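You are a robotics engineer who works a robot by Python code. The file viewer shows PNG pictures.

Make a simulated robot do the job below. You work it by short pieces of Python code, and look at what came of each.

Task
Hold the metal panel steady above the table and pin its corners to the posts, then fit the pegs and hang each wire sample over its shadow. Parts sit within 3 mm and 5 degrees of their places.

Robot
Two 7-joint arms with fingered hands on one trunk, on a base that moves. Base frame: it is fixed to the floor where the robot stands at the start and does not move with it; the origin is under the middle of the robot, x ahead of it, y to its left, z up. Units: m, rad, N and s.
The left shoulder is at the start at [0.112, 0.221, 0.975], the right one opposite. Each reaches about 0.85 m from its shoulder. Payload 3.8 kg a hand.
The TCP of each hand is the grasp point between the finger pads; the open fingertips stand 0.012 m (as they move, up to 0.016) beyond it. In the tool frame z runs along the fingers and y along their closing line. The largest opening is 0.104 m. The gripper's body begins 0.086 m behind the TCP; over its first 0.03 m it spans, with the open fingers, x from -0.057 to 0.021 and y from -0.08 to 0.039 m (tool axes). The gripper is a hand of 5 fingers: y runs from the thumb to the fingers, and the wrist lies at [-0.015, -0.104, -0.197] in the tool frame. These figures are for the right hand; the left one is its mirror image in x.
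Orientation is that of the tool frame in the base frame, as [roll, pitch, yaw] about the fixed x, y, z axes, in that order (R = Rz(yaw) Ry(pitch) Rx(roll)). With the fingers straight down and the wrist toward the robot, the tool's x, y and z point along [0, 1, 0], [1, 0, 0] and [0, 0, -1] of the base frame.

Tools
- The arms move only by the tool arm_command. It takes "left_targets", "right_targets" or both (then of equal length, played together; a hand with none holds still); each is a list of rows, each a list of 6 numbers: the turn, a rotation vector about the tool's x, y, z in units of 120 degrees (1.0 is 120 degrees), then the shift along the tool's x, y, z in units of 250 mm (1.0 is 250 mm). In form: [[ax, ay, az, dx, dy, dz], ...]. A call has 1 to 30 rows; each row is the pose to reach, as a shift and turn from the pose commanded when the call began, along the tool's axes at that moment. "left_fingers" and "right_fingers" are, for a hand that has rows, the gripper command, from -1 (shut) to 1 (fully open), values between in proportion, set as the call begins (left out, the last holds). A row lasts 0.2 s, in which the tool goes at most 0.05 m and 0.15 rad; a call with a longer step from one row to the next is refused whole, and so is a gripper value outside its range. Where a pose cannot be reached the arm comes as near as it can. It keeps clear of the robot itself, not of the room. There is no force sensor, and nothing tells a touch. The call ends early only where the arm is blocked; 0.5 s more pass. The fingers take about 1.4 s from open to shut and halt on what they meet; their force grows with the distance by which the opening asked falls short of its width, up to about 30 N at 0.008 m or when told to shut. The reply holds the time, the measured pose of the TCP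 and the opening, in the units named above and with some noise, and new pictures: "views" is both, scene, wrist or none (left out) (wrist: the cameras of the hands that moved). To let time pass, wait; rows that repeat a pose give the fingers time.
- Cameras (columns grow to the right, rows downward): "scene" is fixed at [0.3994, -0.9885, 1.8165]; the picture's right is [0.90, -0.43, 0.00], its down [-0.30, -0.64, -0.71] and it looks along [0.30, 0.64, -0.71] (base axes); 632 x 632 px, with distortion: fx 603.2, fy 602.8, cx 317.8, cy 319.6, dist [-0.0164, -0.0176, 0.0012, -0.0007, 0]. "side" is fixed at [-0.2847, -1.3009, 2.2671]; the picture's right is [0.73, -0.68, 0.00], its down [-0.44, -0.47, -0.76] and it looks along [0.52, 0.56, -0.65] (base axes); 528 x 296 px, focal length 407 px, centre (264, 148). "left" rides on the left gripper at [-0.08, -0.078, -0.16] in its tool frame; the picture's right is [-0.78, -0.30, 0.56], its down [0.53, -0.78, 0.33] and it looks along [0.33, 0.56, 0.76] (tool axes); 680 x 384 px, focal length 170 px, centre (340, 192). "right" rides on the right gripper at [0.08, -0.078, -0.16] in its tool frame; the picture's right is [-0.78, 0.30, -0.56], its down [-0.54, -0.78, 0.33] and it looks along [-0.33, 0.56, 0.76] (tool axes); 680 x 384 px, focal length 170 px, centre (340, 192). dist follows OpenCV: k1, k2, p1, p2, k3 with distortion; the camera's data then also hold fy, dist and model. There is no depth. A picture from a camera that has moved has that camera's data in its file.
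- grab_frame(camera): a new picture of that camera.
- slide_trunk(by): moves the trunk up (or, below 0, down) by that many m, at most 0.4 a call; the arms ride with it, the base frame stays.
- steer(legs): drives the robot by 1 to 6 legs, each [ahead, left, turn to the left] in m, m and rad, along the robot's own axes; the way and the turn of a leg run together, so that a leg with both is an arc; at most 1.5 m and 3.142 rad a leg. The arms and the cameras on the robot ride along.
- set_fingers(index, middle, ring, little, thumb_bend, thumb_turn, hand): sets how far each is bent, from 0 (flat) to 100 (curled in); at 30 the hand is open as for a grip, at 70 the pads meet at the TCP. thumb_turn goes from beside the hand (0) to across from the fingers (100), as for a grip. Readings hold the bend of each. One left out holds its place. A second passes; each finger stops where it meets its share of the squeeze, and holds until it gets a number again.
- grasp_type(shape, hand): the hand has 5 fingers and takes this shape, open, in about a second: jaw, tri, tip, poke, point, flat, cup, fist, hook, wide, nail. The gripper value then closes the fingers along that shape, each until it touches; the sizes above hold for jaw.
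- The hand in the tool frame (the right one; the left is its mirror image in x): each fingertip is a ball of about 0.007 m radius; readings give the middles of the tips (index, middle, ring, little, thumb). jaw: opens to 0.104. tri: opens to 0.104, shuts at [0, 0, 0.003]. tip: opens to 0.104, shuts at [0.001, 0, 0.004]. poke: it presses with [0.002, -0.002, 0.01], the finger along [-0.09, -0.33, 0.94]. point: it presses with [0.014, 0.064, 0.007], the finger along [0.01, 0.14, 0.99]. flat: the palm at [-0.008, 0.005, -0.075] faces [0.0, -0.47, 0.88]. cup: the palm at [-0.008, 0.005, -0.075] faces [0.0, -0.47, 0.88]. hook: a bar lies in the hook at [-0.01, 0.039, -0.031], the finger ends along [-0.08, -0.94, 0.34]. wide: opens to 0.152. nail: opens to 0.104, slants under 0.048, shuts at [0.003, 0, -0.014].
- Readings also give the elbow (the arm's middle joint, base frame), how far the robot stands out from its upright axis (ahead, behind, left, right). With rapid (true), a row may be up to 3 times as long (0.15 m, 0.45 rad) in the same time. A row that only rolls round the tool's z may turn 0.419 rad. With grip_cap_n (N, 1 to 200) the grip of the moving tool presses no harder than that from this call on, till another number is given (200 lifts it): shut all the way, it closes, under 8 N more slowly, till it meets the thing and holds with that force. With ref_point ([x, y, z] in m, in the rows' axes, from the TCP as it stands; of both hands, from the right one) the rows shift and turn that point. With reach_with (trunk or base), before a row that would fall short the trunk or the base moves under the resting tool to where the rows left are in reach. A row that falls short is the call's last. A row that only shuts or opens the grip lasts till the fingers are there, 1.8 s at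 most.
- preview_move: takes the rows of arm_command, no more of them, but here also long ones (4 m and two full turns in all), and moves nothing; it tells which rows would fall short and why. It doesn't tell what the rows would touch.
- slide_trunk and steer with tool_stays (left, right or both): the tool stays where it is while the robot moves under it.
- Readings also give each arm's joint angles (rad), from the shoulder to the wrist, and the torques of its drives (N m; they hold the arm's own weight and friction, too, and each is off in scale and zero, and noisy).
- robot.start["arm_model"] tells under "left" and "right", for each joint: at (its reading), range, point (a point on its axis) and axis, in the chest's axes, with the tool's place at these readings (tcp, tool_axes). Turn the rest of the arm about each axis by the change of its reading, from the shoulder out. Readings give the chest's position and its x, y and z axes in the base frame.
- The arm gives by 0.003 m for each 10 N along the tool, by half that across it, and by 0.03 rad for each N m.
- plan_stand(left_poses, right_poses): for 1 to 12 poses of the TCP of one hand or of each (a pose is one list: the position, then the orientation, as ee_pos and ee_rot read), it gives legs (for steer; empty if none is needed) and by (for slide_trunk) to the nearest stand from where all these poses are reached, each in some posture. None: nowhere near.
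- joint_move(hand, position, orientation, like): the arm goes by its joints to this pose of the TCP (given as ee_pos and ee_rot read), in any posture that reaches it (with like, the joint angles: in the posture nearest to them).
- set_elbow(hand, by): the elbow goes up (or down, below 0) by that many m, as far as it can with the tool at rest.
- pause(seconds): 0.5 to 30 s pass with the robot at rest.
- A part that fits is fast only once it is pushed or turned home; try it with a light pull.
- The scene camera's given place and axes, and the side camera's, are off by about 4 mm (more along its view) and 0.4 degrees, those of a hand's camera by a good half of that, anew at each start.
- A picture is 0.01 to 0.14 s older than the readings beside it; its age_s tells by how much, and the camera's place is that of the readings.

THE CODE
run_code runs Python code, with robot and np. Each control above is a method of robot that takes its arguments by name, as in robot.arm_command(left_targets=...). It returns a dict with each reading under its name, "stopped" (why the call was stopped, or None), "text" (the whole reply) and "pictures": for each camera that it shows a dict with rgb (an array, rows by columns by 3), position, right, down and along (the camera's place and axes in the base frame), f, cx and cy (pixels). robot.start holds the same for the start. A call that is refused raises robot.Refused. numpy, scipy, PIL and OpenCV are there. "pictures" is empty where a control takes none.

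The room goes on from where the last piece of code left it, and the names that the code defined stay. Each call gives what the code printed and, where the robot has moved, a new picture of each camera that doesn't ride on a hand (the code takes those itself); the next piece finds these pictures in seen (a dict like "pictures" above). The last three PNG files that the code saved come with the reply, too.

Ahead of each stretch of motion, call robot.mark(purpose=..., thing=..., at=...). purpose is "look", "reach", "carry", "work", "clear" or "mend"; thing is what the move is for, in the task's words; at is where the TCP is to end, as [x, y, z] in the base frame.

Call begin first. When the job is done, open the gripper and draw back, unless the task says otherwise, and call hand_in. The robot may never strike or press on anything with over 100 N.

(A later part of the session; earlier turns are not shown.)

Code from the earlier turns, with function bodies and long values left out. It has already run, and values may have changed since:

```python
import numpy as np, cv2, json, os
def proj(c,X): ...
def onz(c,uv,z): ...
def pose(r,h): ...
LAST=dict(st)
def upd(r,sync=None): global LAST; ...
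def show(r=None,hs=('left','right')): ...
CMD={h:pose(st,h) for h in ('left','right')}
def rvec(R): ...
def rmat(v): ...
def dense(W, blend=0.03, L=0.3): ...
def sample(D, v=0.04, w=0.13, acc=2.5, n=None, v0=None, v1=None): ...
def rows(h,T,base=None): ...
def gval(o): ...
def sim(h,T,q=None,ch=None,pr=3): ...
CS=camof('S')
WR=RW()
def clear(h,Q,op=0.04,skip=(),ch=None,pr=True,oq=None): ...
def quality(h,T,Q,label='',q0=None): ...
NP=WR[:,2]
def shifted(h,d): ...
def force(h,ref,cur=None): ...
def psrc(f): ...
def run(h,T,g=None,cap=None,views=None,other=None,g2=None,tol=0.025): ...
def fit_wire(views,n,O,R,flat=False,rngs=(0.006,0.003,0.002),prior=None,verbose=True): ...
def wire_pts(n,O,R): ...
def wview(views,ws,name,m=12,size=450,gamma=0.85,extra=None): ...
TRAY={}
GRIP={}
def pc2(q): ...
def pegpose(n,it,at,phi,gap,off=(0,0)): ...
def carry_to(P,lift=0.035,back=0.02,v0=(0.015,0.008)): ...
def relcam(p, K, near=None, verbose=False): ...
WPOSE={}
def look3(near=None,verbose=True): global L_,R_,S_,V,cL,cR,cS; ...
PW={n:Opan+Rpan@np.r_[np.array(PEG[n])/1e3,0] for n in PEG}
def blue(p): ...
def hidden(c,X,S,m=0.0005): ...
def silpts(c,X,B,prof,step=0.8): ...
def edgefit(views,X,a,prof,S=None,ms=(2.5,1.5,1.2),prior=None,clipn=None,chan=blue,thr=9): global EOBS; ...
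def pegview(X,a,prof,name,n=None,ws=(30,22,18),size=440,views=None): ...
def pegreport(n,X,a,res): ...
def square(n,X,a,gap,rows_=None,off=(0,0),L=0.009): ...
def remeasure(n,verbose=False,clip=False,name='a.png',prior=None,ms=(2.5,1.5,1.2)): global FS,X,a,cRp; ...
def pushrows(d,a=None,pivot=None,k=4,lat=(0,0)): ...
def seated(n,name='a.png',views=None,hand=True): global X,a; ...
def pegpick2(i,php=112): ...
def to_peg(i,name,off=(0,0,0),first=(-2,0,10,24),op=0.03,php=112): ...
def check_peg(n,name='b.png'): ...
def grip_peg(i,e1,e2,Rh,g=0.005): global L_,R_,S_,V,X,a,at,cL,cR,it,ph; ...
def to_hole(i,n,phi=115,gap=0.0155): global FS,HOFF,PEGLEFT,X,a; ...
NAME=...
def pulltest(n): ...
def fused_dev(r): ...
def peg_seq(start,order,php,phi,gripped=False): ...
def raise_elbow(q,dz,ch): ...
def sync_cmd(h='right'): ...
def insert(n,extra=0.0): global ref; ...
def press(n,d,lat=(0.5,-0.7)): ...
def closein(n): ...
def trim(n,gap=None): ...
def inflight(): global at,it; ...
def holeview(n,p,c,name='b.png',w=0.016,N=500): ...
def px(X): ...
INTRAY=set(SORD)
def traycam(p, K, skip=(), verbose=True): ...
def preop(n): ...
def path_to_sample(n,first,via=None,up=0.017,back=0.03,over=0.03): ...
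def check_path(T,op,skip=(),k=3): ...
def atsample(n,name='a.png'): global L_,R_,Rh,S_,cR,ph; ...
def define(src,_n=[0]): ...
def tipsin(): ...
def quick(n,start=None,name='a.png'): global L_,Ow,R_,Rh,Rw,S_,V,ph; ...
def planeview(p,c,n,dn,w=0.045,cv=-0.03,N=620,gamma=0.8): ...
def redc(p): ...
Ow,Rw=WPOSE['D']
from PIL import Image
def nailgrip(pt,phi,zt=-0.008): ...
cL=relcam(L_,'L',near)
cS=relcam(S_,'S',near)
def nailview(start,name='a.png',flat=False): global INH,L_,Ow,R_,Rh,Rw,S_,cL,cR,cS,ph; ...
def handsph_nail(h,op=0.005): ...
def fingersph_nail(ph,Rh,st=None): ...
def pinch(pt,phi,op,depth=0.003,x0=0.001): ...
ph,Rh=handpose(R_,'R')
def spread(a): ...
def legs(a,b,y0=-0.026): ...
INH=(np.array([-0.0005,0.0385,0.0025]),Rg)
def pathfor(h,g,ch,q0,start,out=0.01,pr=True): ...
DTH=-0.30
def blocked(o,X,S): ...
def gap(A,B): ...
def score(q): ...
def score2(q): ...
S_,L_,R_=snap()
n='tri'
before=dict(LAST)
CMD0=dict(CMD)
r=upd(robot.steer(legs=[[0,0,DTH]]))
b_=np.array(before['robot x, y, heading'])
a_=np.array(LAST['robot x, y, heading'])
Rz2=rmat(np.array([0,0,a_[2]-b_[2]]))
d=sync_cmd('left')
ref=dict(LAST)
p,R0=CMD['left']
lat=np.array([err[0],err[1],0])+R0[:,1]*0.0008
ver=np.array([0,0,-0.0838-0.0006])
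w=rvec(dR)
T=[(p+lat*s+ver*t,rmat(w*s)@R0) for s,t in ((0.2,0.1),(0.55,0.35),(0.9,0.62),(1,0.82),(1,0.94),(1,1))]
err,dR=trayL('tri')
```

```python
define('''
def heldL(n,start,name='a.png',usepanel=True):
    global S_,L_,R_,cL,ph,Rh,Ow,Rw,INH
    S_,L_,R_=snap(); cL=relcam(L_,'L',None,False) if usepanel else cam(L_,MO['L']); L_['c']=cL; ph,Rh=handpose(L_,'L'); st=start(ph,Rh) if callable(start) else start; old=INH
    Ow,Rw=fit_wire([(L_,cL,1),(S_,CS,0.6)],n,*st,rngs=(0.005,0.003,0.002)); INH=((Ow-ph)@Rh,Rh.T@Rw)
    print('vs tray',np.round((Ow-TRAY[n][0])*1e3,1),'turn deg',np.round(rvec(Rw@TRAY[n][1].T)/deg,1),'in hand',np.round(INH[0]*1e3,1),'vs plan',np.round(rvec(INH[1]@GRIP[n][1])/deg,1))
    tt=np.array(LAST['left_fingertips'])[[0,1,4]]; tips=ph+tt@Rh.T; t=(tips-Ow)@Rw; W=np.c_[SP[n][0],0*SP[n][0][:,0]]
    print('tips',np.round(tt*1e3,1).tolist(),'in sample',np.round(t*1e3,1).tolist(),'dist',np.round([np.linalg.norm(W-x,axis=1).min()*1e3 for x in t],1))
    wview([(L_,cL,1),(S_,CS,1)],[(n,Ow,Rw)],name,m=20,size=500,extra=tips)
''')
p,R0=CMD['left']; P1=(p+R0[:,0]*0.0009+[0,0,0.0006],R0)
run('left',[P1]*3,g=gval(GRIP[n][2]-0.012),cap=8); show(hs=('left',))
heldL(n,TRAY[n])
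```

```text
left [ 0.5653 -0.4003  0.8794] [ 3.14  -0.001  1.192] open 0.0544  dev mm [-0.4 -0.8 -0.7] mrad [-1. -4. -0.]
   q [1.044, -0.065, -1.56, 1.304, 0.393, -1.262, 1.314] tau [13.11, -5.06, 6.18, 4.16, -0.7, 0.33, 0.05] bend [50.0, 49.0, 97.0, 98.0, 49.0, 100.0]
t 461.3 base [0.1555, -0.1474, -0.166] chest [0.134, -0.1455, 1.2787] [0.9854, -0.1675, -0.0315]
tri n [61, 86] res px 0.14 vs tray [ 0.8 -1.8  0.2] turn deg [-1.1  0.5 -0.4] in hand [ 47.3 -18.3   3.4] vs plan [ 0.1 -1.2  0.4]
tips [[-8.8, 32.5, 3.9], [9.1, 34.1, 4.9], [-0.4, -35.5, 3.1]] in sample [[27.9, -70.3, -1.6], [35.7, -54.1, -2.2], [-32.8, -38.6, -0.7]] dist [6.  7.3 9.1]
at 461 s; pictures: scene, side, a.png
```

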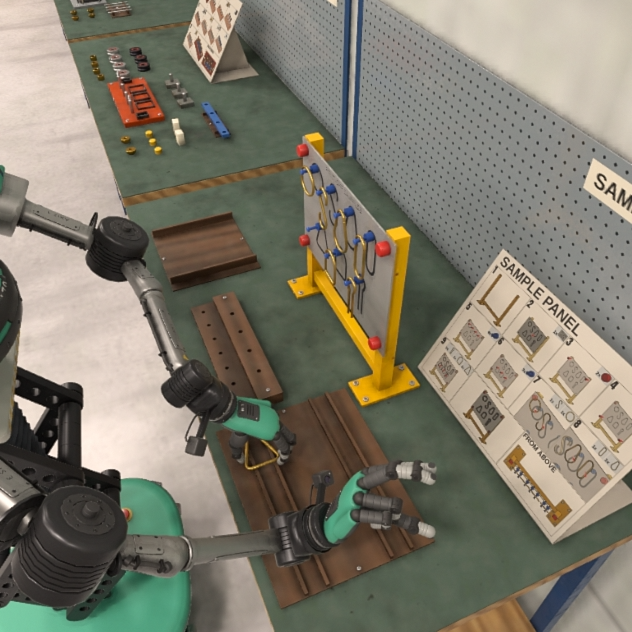

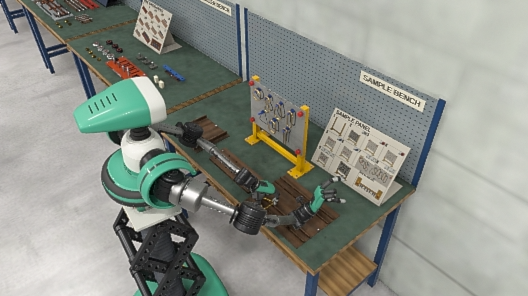

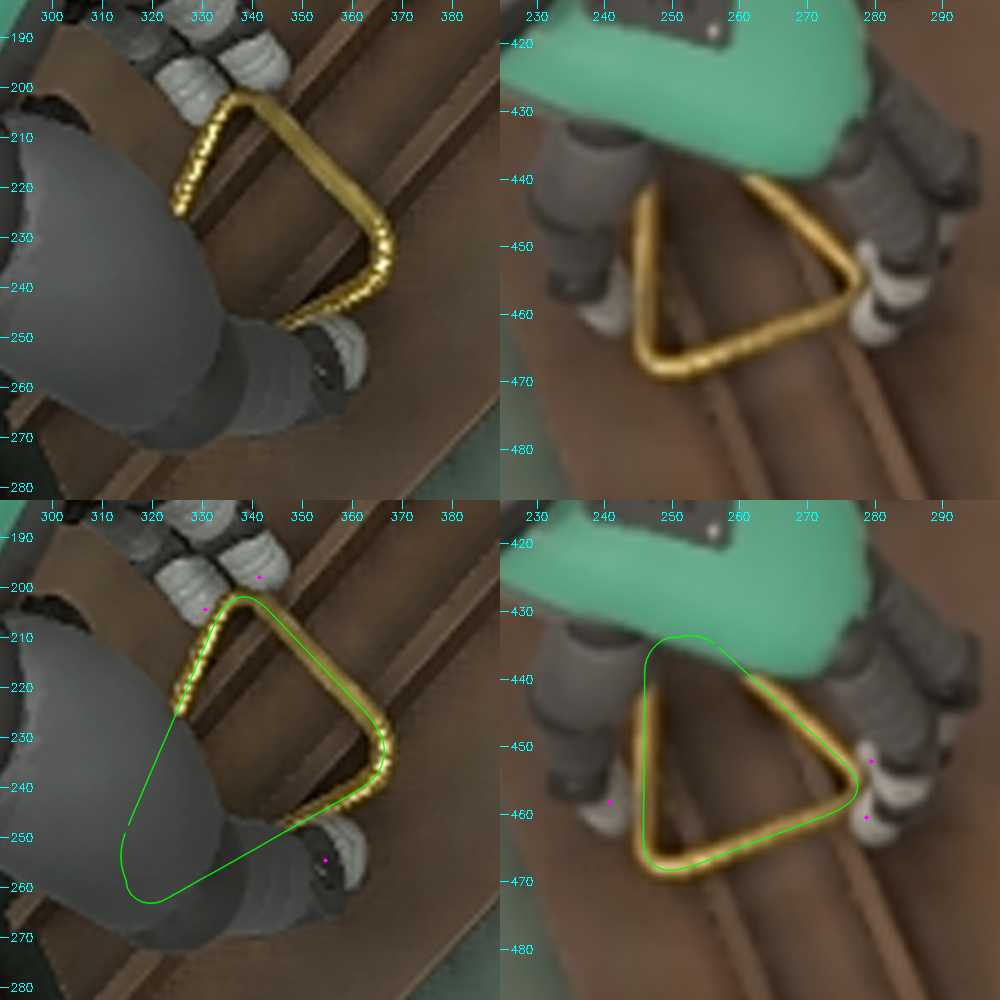

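```python
INTRAY.discard(n); p,R0=CMD['left']; old=INH
robot.mark(purpose='carry',thing='wire sample: '+NAME[n],at=[float(x) for x in hand_for(*restframe(n))[0]])
run('left',[(p+[0,0,z],R0) for z in (0.003,0.011,0.027)]); show(hs=('left',))
heldL(n,lambda ph,Rh:(ph+Rh@old[0],Rh@old[1]))
```

```text
left [ 0.5658 -0.4005  0.9079] [3.14  0.    1.192] open 0.0528  dev mm [ 0.1 -1.   0.8] mrad [-2. -4. -0.]
   q [1.089, -0.056, -1.543, 1.358, 0.435, -1.312, 1.309] tau [13.42, -4.43, 6.56, 3.96, -0.66, 0.31, 0.03] bend [51.0, 49.0, 100.0, 100.0, 49.0, 100.0]
t 462.4 base [0.1554, -0.1474, -0.166] chest [0.134, -0.1456, 1.2782] [0.9854, -0.1675, -0.0318]
tri n [57, 88] res px 0.08 vs tray [ 0.8 -2.7 23.8] turn deg [-5.1  2.2  0.3] in hand [ 46.8 -19.5   6.1] vs plan [ 0.2 -5.7 -0.3]
tips [[-9.5, 31.2, 3.7], [9.1, 34.1, 4.9], [-0.4, -35.5, 3.1]] in sample [[26.8, -70.8, -3.0], [36.2, -54.5, -2.4], [-32.1, -38.2, -1.8]] dist [6.5 7.8 8.7]
at 462 s; pictures: scene, side, a.png
```

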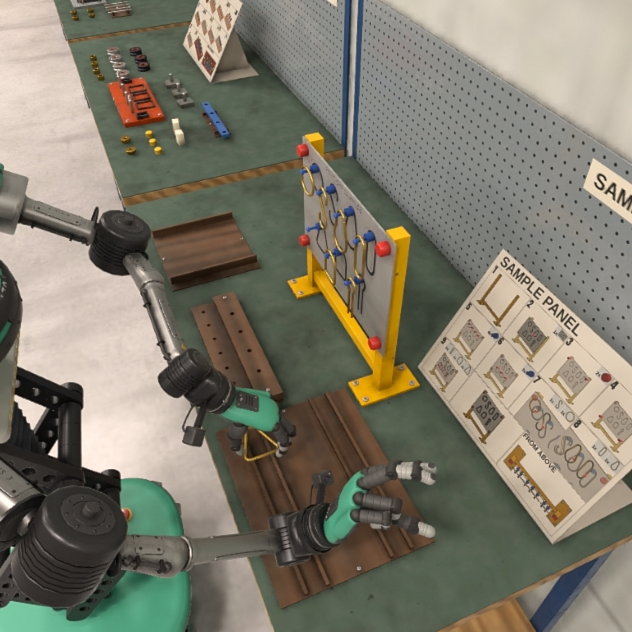

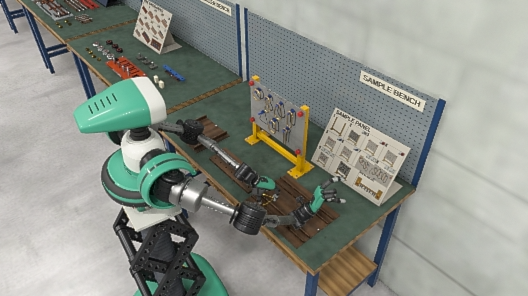

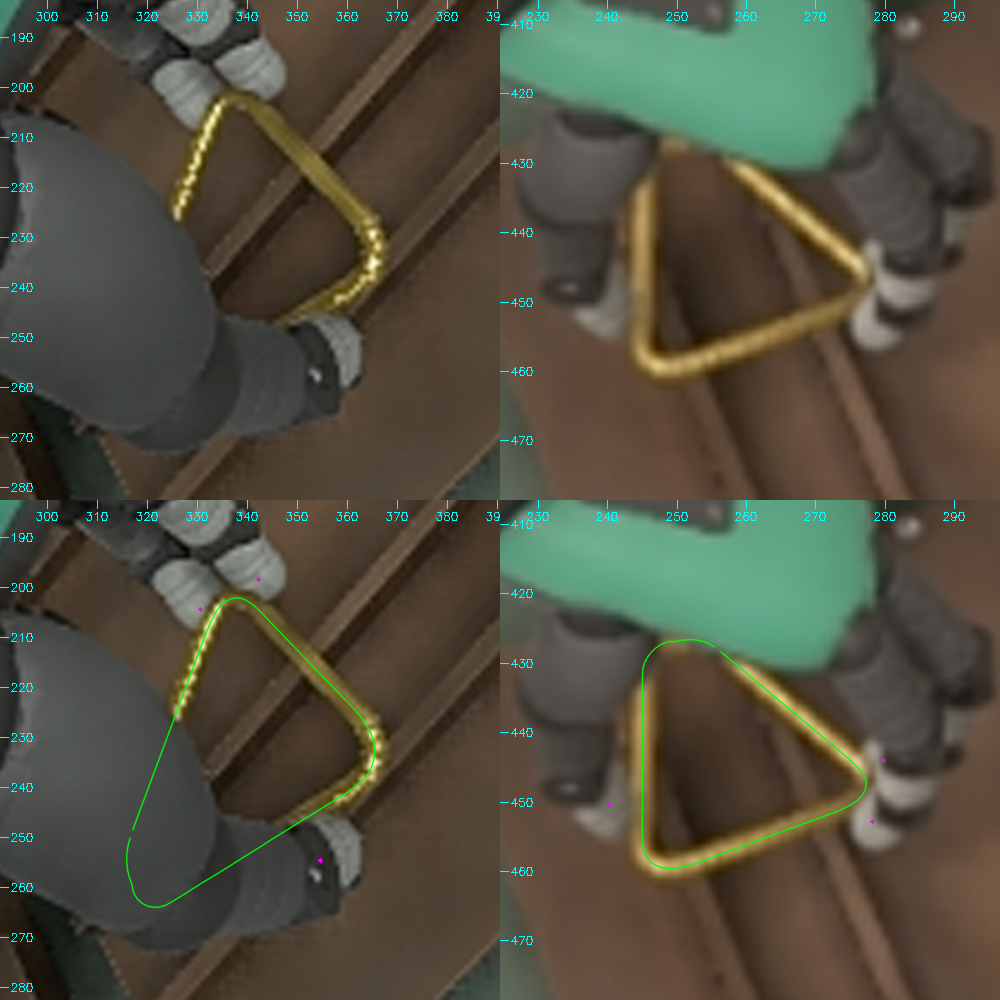

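```python
define('''
def fingersphL(ph,Rh):
    t=np.array(LAST['left_fingertips']); S=[]
    for k in (0,1):
        e=np.array([t[k,0],t[k,1]*0.6+0.024,-0.034]); S+=[np.r_[t[k]+(e-t[k])*u,0.0072+0.002*u] for u in np.linspace(0,1,9)]
    e=np.array([-0.004,t[4,1]*0.5-0.027,-0.045]); S+=[np.r_[t[4]+(e-t[4])*u,0.0078+0.004*u] for u in np.linspace(0,1,11)]
    S=np.array(S); H=handsph('left',0.01); H=H[H[:,2]<-0.04]; S=np.r_[S,H[:-1]]; return np.c_[ph+S[:,:3]@Rh.T,S[:,3]]
''')
define('''
def atpanelL(n,name='a.png',grip=True,start=None,useR=True):
    global Ow,Rw,INH,ph,Rh,S_,L_,R_,cL,cS,V
    S_,L_,R_=snap(); near=PW[n]+WR@[0,-0.03,0]; old=INH; L_['c']=cam(L_,MO['L']); ph,Rh=handpose(L_,'L'); pn=ph; O1,R1=start or (ph+Rh@INH[0],Rh@INH[1])
    for k in range(2):
        WPOSE[n]=(O1,R1); cL=dict(relcam(L_,'L',near,k==1)); cS=dict(relcam(S_,'S',near,False)); ph,Rh=handpose(L_,'L'); V=[(L_,cL,1),(S_,cS,0.8)]
        if k==0:
            O0,R0=start or (ph+Rh@INH[0],Rh@INH[1]); O1,R1=fit_wire(V,n,O0,R0,rngs=(0.006,0.003),verbose=False); print('ridge fit: ',end=''); wreport(n,O1,R1)
            if np.linalg.norm(wire_pts(n,O1,R1)-wire_pts(n,O0,R0),axis=1).max()<0.003: O1,R1=O0,R0
        O1,R1=fit_edges(V,n,O1,R1,ms=(2.2,1.4,1.0,0.9),S=fingersphL(ph,Rh),verbose=k==1)
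    Ow,Rw=O1,R1; WPOSE[n]=(Ow,Rw)
    if grip:
        INH=((Ow-ph)@Rh,Rh.T@Rw); print('hand offset',np.round((ph-CMD['left'][0])@WR*1e3,1),'vs nominal cam',np.round((ph-pn)@WR*1e3,1),'in hand',np.round(INH[0]*1e3,1),'turned',np.round(rvec(INH[1]@old[1].T)/deg,1))
    eview(V,n,Ow,Rw,name); return wreport(n,Ow,Rw)
''')
define('''
def movedL(n,u,v,nn,frac=1.0):
    top=np.array([0,SP[n][0][:,1].max(),0]); A=Ow+Rw@top; B=neck(n)+WR@np.array([u,v+5.1,nn])/1e3; Rt=WR@rmat(np.array([0,YAW*deg,0])); dR=rmat(rvec(Rt@Rw.T)*frac); p,R=CMD['left']; off=ph-p
    return B+dR@(ph-A)-off,dR@R
''')
P=hand_for(*restframe(n,7,27)); p,R0=CMD['left']; A=(p+[0,0,0.02],R0); B=(P[0]+NP*0.025,P[1])
T=sample(dense([CMD['left'],A,bulge(A,B,0.015),B,P],[0.02,0.12,0.025]),v=0.04,w=0.125,v1=(0.012,0.005))
Q=sim('left',T,pr=0); quality('left',T,Q); c=clear('left',Q,0.055); cw=wire_clear(n,T); print(robot.preview_move(left_targets=rows('left',T))['text'][:80])
hg=hand_for(*restframe(n)); Qh=sim('left',[hg],q=Q[-1],pr=0); print(np.round(Qh[0],2))
for op in (0.055,0.067,0.075): clear('left',Qh,op)
S=fingersphL(*hg); Wp=wire_pts('D',*WPOSE['D']); print('gap to D',(np.linalg.norm(S[:,None,:3]-Wp[None],axis=2)-S[:,3:]-0.0025).min(), np.round((PW['D']-PW['tri'])@WR*1e3,1))
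```

```text
n 22 end [ 1.73  0.88 -2.32  1.78 -0.94 -0.61  0.67] margin 0.23 maxdq 0.18 travel 6.5 min|j6| 0.61 err 0.0000 elbow [0.45 0.24 1.28]
clear mm: HD 26@21, Ptri 30@21, panel 37@21, table 43@0, postL 53@21, PD 57@21
wire clear mm: Ptri 13@21, HD 38@21, HS 40@21, panel 46@21, table 46@0
every row is in reach
left fingertips at the last pose, as now bent (base frame)
[ 1.68  0.82 -2.29  1.65 -1.   -0.58  0.77]
clear mm: panel 10@0, HD 14@0, Ptri 25@0, postL 35@0, NBL 46@0, PD 48@0
clear mm: HD 9@0, panel 10@0, Ptri 25@0, postL 30@0, NBL 45@0, PD 48@0
clear mm: HD 7@0, panel 10@0, Ptri 25@0, postL 27@0, NBL 44@0, PD 48@0
gap to D 0.017276254384780563 [90.   0.6  0. ]
at 462 s; pictures: scene, side
```

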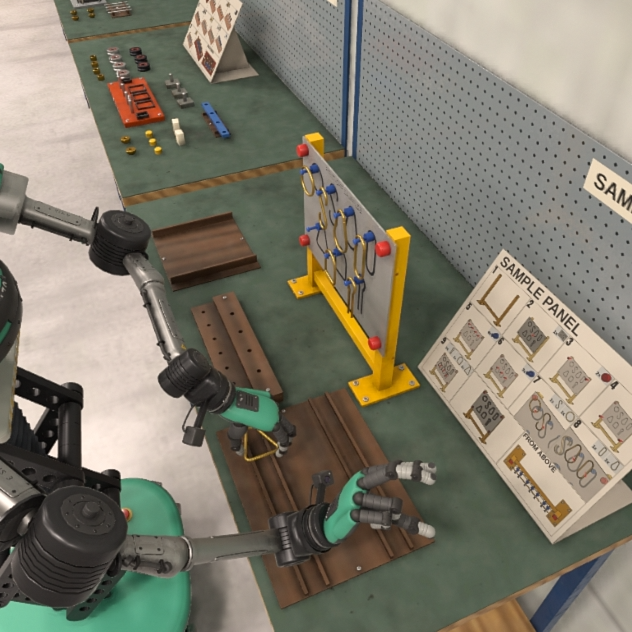

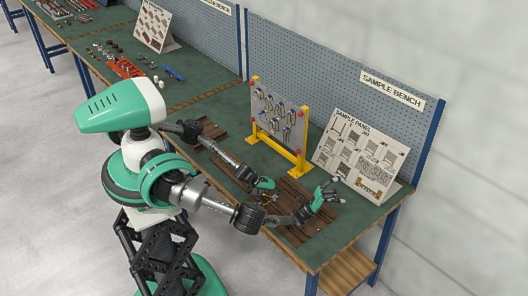

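```python
run('left',T); show(hs=('left',)); print(np.round(np.array(LAST['left_fingertips'])[[0,1,4]]*1e3,1).tolist())
t,w=atpanelL(n)
Image.fromarray(L_['rgb'].astype(np.uint8)).resize((1360,768),Image.BICUBIC).save('b.png')
```

```text
left [ 0.7913 -0.0812  1.0489] [-1.329 -1.189 -1.871] open 0.0522  dev mm [-0.4  0.3  1.4] mrad [-2.  2.  5.]
   q [1.555, 0.956, -2.089, 1.794, -0.922, -0.525, 0.531] tau [13.52, -0.41, 7.79, 0.98, -0.25, -0.84, 0.03] bend [51.0, 50.0, 100.0, 100.0, 49.0, 100.0]
t 467.4 base [0.1554, -0.1473, -0.166] chest [0.1342, -0.1454, 1.2779] [0.9854, -0.1675, -0.032]
[[-8.7, 31.3, 4.0], [9.1, 34.1, 4.9], [-0.4, -35.5, 3.1]]
ridge fit: top wire vs rest (u,v,n) [ 2.   8.8 28.4] turn deg [ 1.3 -1.9 -0.7]
rel L 172 [-3.6 -0.1  1.5  0.4 -0.7 -1.5] res 0.04
tri n [66, 29] res 0.09 bias [-0.08  0.23] sd twist 0.7 hand offset [ 0.8  1.  -0. ] vs nominal cam [ 0.2 -1.  -0.5] in hand [ 47.3 -17.6   7. ] turned [-4.  -0.7  1.6]
top wire vs rest (u,v,n) [ 2.7  7.8 25.9] turn deg [-2.1 -3.1 -1.7]
at 467 s; pictures: scene, side, a.png, b.png
```

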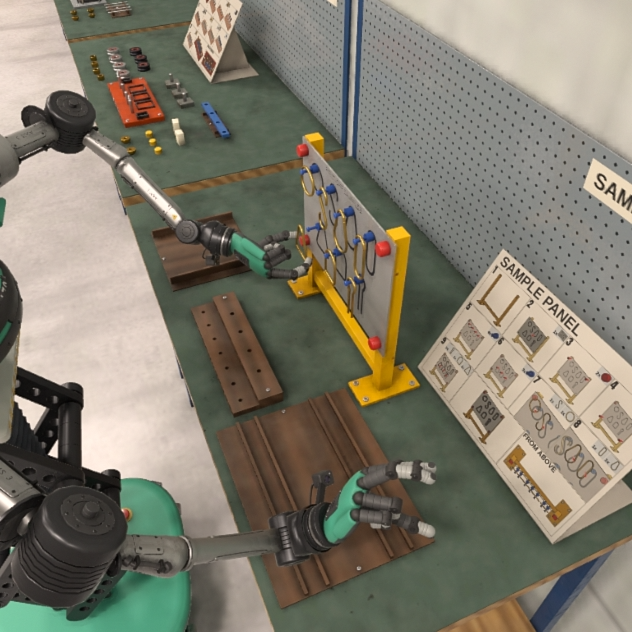

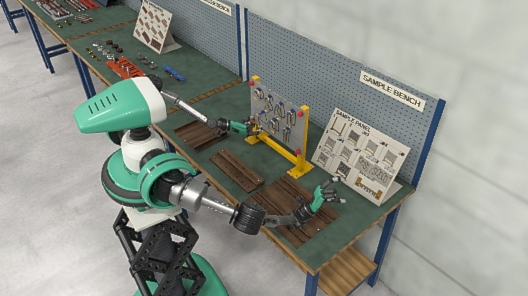

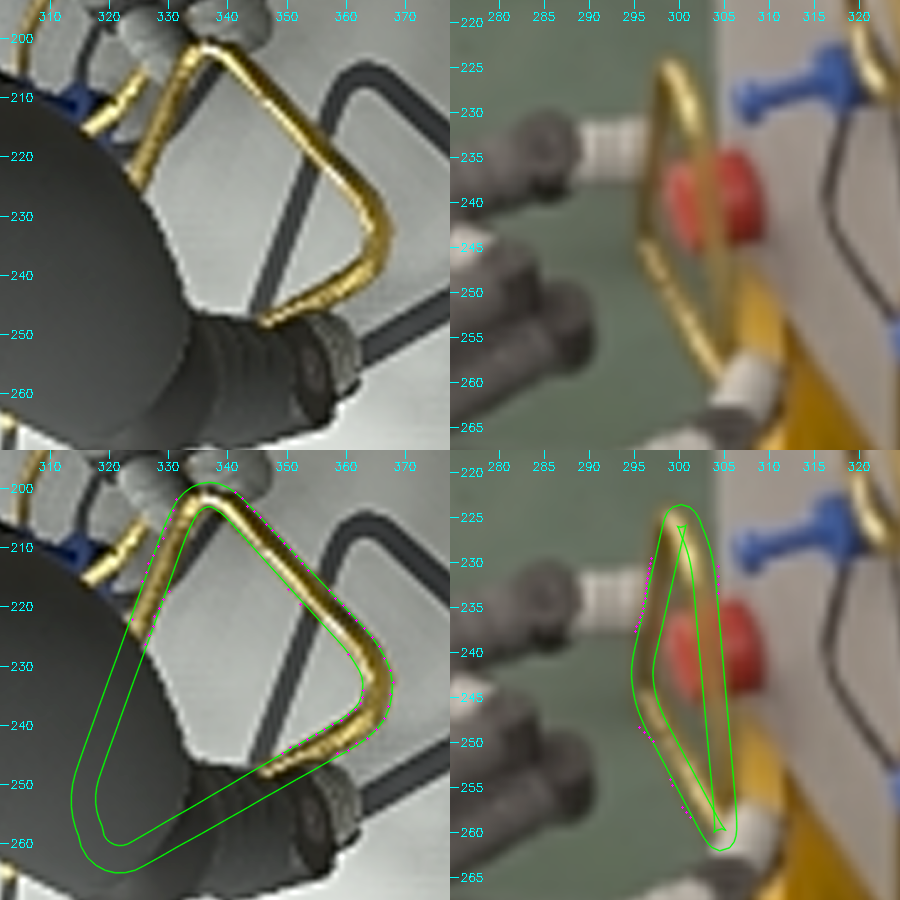

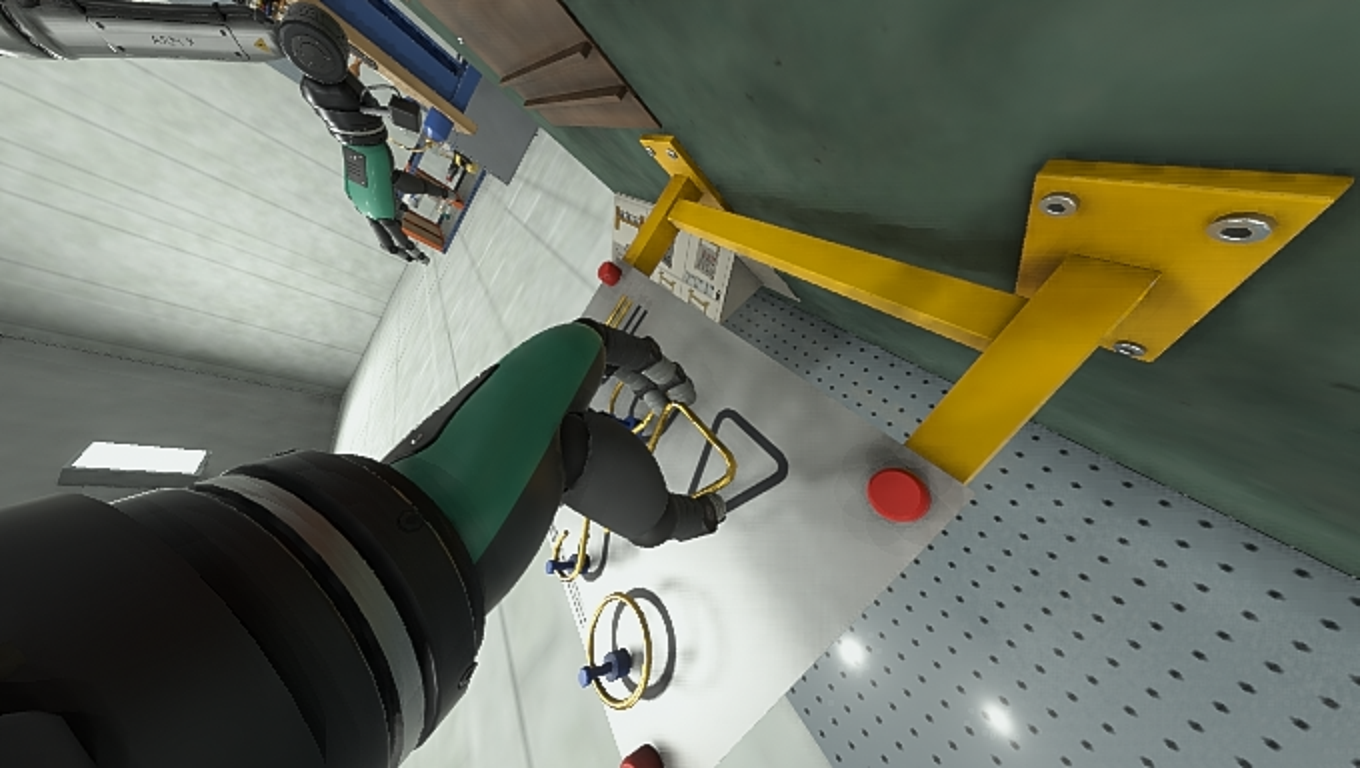

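```python
Image.fromarray(R_['rgb'].astype(np.uint8)).resize((1360,768),Image.BICUBIC).save('b.png')
cR=dict(relcam(R_,'R',PW[n])); print(proj(cR,wire_pts(n,Ow,Rw))[::20],(cR['t']-PW[n])@WR)
O1,R1=fit_wire([(L_,cL,1),(S_,cS,1)],n,Ow,Rw,rngs=(0.005,0.003,0.002)); wreport(n,O1,R1)
vs=[(L_,cL,1),(S_,cS,1),(R_,cR,1)]
wview(vs,[(n,O1,R1)],'a.png',m=8,size=450)
```

```text
[[574.874  687.8636]
 [553.4339 634.0162]
 [528.888  548.1736]
 [530.588  530.4169]
 [546.7107 558.7504]
 [565.1797 643.0144]] [ 0.4779 -0.0964  0.1995]
tri n [59, 33] res px 0.12 top wire vs rest (u,v,n) [ 1.9  8.8 28.6] turn deg [ 1.5 -1.7 -0.7]
at 467 s; pictures: b.png, a.png
```

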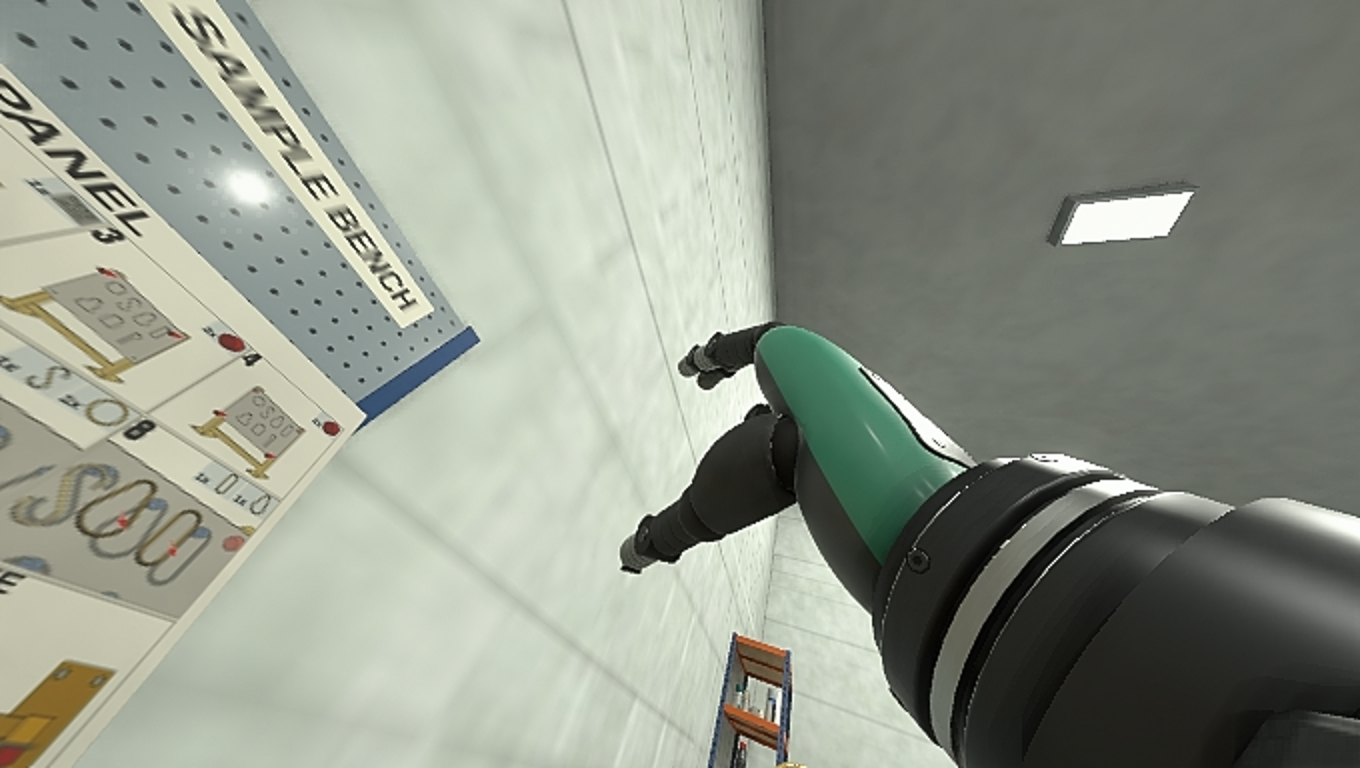

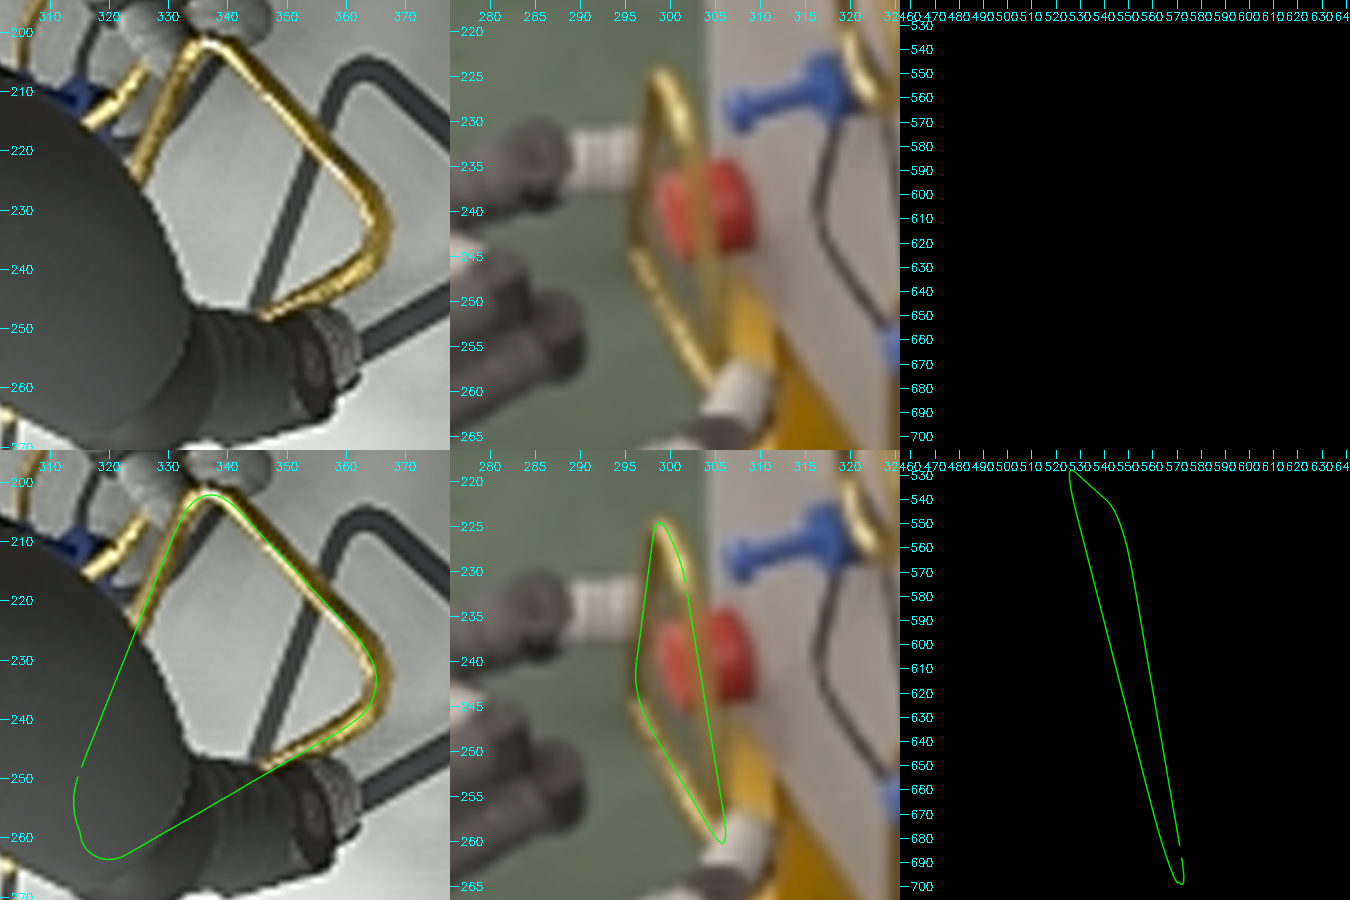

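```python
Cc=np.array([0,-0.035,0]); Rm=rmat(rvec(R1@Rw.T)*0.5)@Rw; Om=((O1+R1@Cc)+(Ow+Rw@Cc))/2-Rm@Cc; Ow,Rw=Om,Rm; INH=((Ow-ph)@Rh,Rh.T@Rw)
t,w=wreport(n,Ow,Rw); YAW=0.0; hi=7; dv=1.8
T=[movedL(n,t[0]*0.3,t[1]*0.4+hi*0.6,t[2]-4,0.6),movedL(n,0,hi,13),movedL(n,0,hi-0.7,4.5),movedL(n,0,(hi+dv)/2,0.6),movedL(n,0,dv,0)]
run('left',T); show(hs=('left',))
t,w=atpanelL(n)
O1,R1=fit_wire([(L_,cL,1),(S_,cS,1)],n,Ow,Rw,rngs=(0.005,0.003,0.002)); wreport(n,O1,R1)
wview([(L_,cL,1),(S_,cS,1)],[(n,O1,R1)],'b.png',m=8,size=450)
```

```text
top wire vs rest (u,v,n) [ 2.3  8.3 27.2] turn deg [-0.3 -2.4 -1.2]
left [ 0.8201 -0.0809  1.0415] [-1.288 -1.206 -1.872] open 0.0522  dev mm [0.8 0.7 0.5] mrad [-1. -3. -0.]
   q [1.504, 0.887, -2.047, 1.672, -0.939, -0.538, 0.585] tau [13.88, 0.48, 7.85, 1.02, -0.4, -0.95, 0.09] bend [51.0, 50.0, 100.0, 100.0, 49.0, 100.0]
t 468.7 base [0.1555, -0.1474, -0.166] chest [0.1342, -0.1455, 1.2779] [0.9853, -0.1675, -0.0321]
ridge fit: top wire vs rest (u,v,n) [0.  2.4 0.9] turn deg [ 2.6 -0.1  0.5]
rel L 153 [-4.3 -0.5  0.  -0.5 -0.7 -0.5] res 0.05
tri n [72, 86] res 0.13 bias [-0.06  0.22] sd twist 0.6 hand offset [ 1.   1.4 -0.7] vs nominal cam [0.4 0.  0.6] in hand [ 48.1 -17.7   5. ] turned [1.  2.3 0. ]
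top wire vs rest (u,v,n) [0.8 2.3 0.7] turn deg [ 2.8  0.1 -0.1]
tri n [62, 36] res px 0.07 top wire vs rest (u,v,n) [-0.   2.5  1. ] turn deg [ 2.6 -0.1  0.5]
at 469 s; pictures: scene, side, a.png, b.png
```

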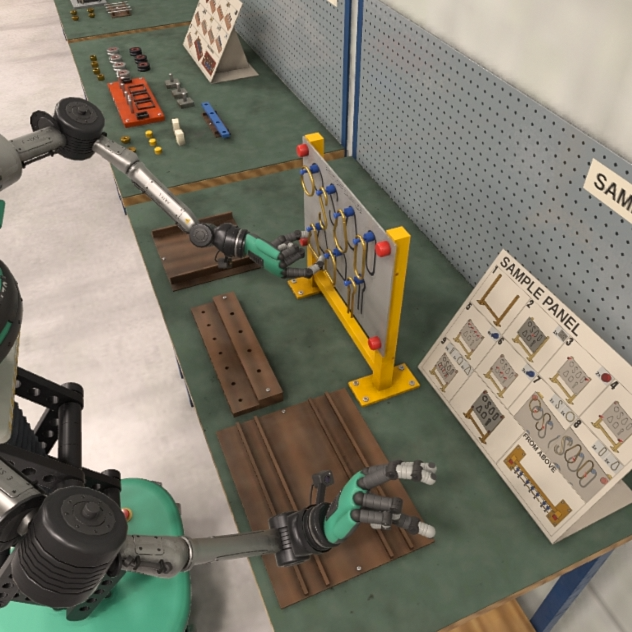

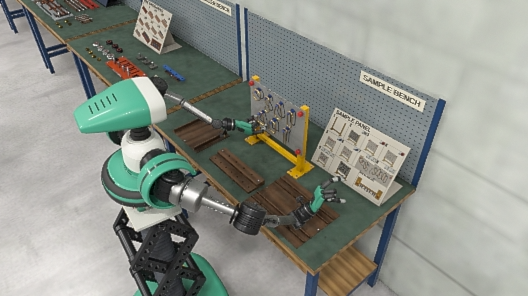

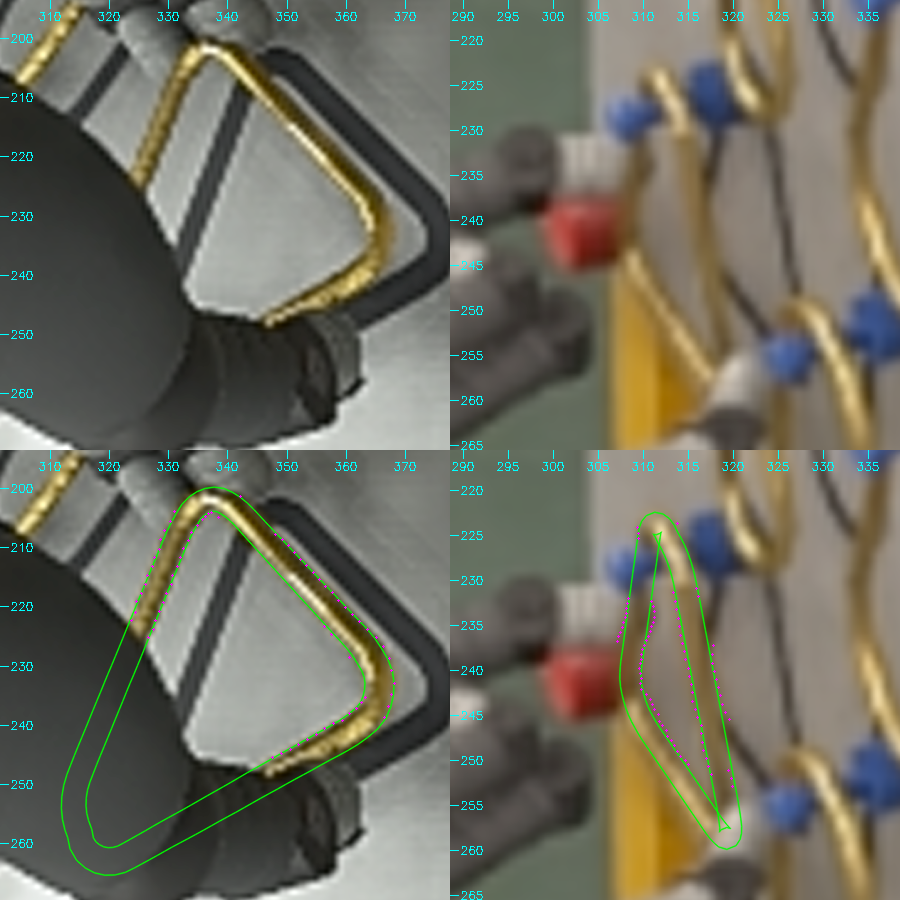

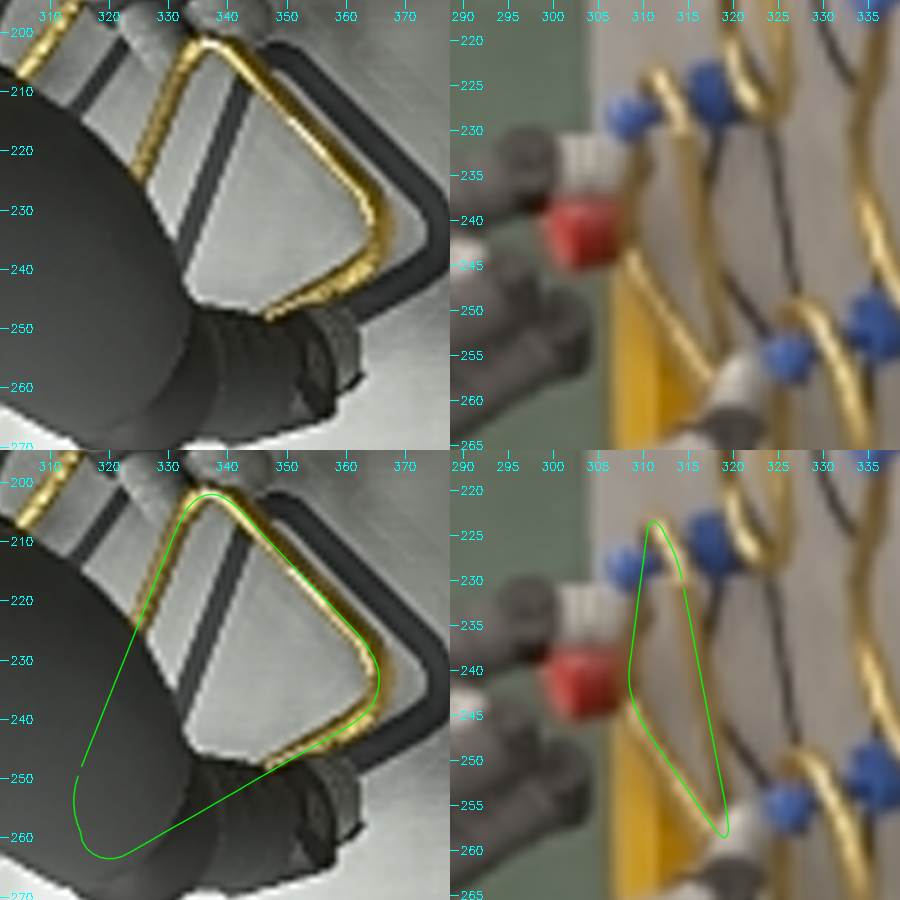

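```python
run('left',[movedL(n,0.4,1.1,0.2,0.65),movedL(n,0.3,-0.1,0.0)]); show(hs=('left',))
t,w=atpanelL(n)
```

```text
left [ 0.8187 -0.0813  1.0391] [-1.412 -1.219 -1.754] open 0.0522  dev mm [ 1.5 -0.2  0.5] mrad [-3. -6.  3.]
   q [1.524, 0.895, -2.051, 1.688, -0.883, -0.501, 0.569] tau [13.12, -0.1, 7.35, 0.84, -0.27, -0.7, 0.1] bend [51.0, 50.0, 100.0, 100.0, 49.0, 100.0]
t 469.6 base [0.1555, -0.1474, -0.166] chest [0.1341, -0.1454, 1.2779] [0.9854, -0.1675, -0.032]
ridge fit: top wire vs rest (u,v,n) [-0.2  0.5  1.1] turn deg [ 0.3 -0.2  1. ]
rel L 145 [-4.3  1.   0.1 -0.2 -0.6 -0.8] res 0.05
tri n [63, 75] res 0.13 bias [-0.05  0.22] sd twist 0.5 hand offset [ 1.6  1.8 -0.7] vs nominal cam [ 0.4 -0.5  0.1] in hand [ 48.6 -17.8   4.2] turned [0.  0.4 0.1]
top wire vs rest (u,v,n) [0.7 0.8 1. ] turn deg [ 0.6 -0.   0.1]
at 470 s; pictures: scene, side, a.png
```

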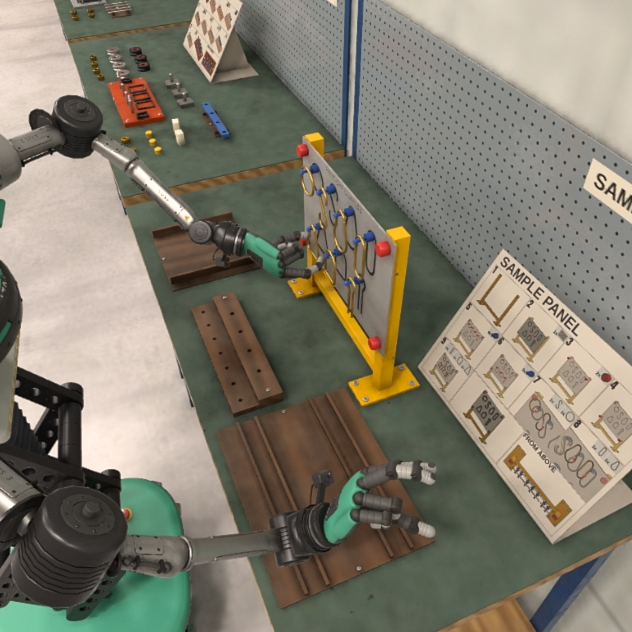

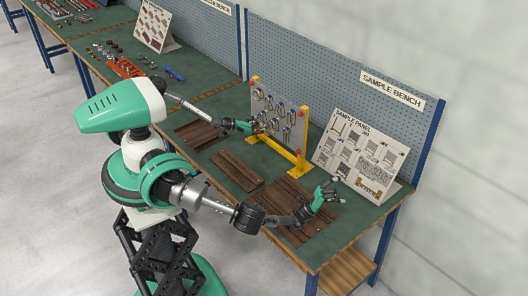

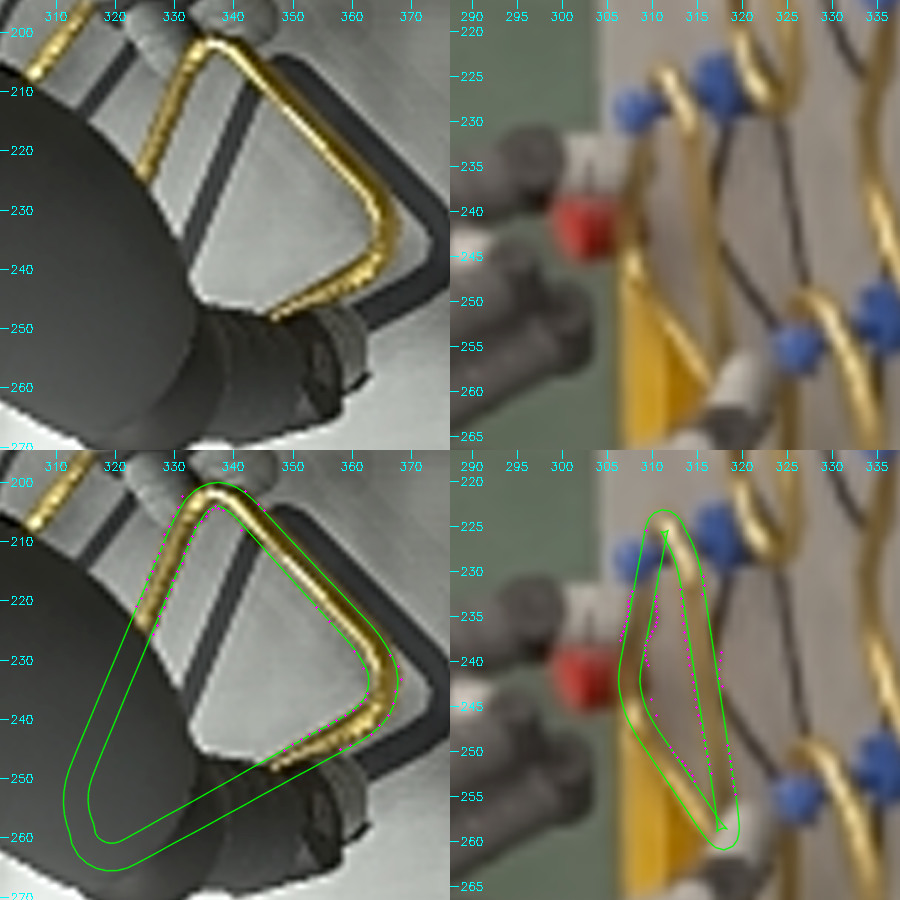

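```python
run('left',[shifted('left',(-0.3,-0.8,-0.9))]); show(hs=('left',))
t,w=atpanelL(n)
```

```text
left [ 0.8168 -0.0807  1.0374] [-1.412 -1.219 -1.754] open 0.0522  dev mm [-1.3  0.1 -0.4] mrad [-3. -6.  3.]
   q [1.518, 0.894, -2.049, 1.682, -0.89, -0.499, 0.576] tau [12.98, -0.1, 7.48, 0.6, -0.25, -0.69, 0.15] bend [51.0, 50.0, 100.0, 100.0, 49.0, 100.0]
t 470.0 base [0.1554, -0.1474, -0.168] chest [0.134, -0.1455, 1.2779] [0.9853, -0.1676, -0.0319]
ridge fit: top wire vs rest (u,v,n) [-0.6 -0.5  0.8] turn deg [ 0.4 -0.4  0.5]
rel L 141 [-3.7 -0.1  0.5  0.  -1.2 -0.6] res 0.04
tri n [59, 90] res 0.14 bias [-0.05  0.23] sd twist 0.5 hand offset [ 1.1  1.5 -0.4] vs nominal cam [ 0.9 -0.2 -0.1] in hand [ 48.8 -17.8   3.9] turned [-0.3  0.5 -0. ]
top wire vs rest (u,v,n) [-0.  -0.2  0.8] turn deg [ 0.9 -0.5  0.1]
at 470 s; pictures: scene, side, a.png
```

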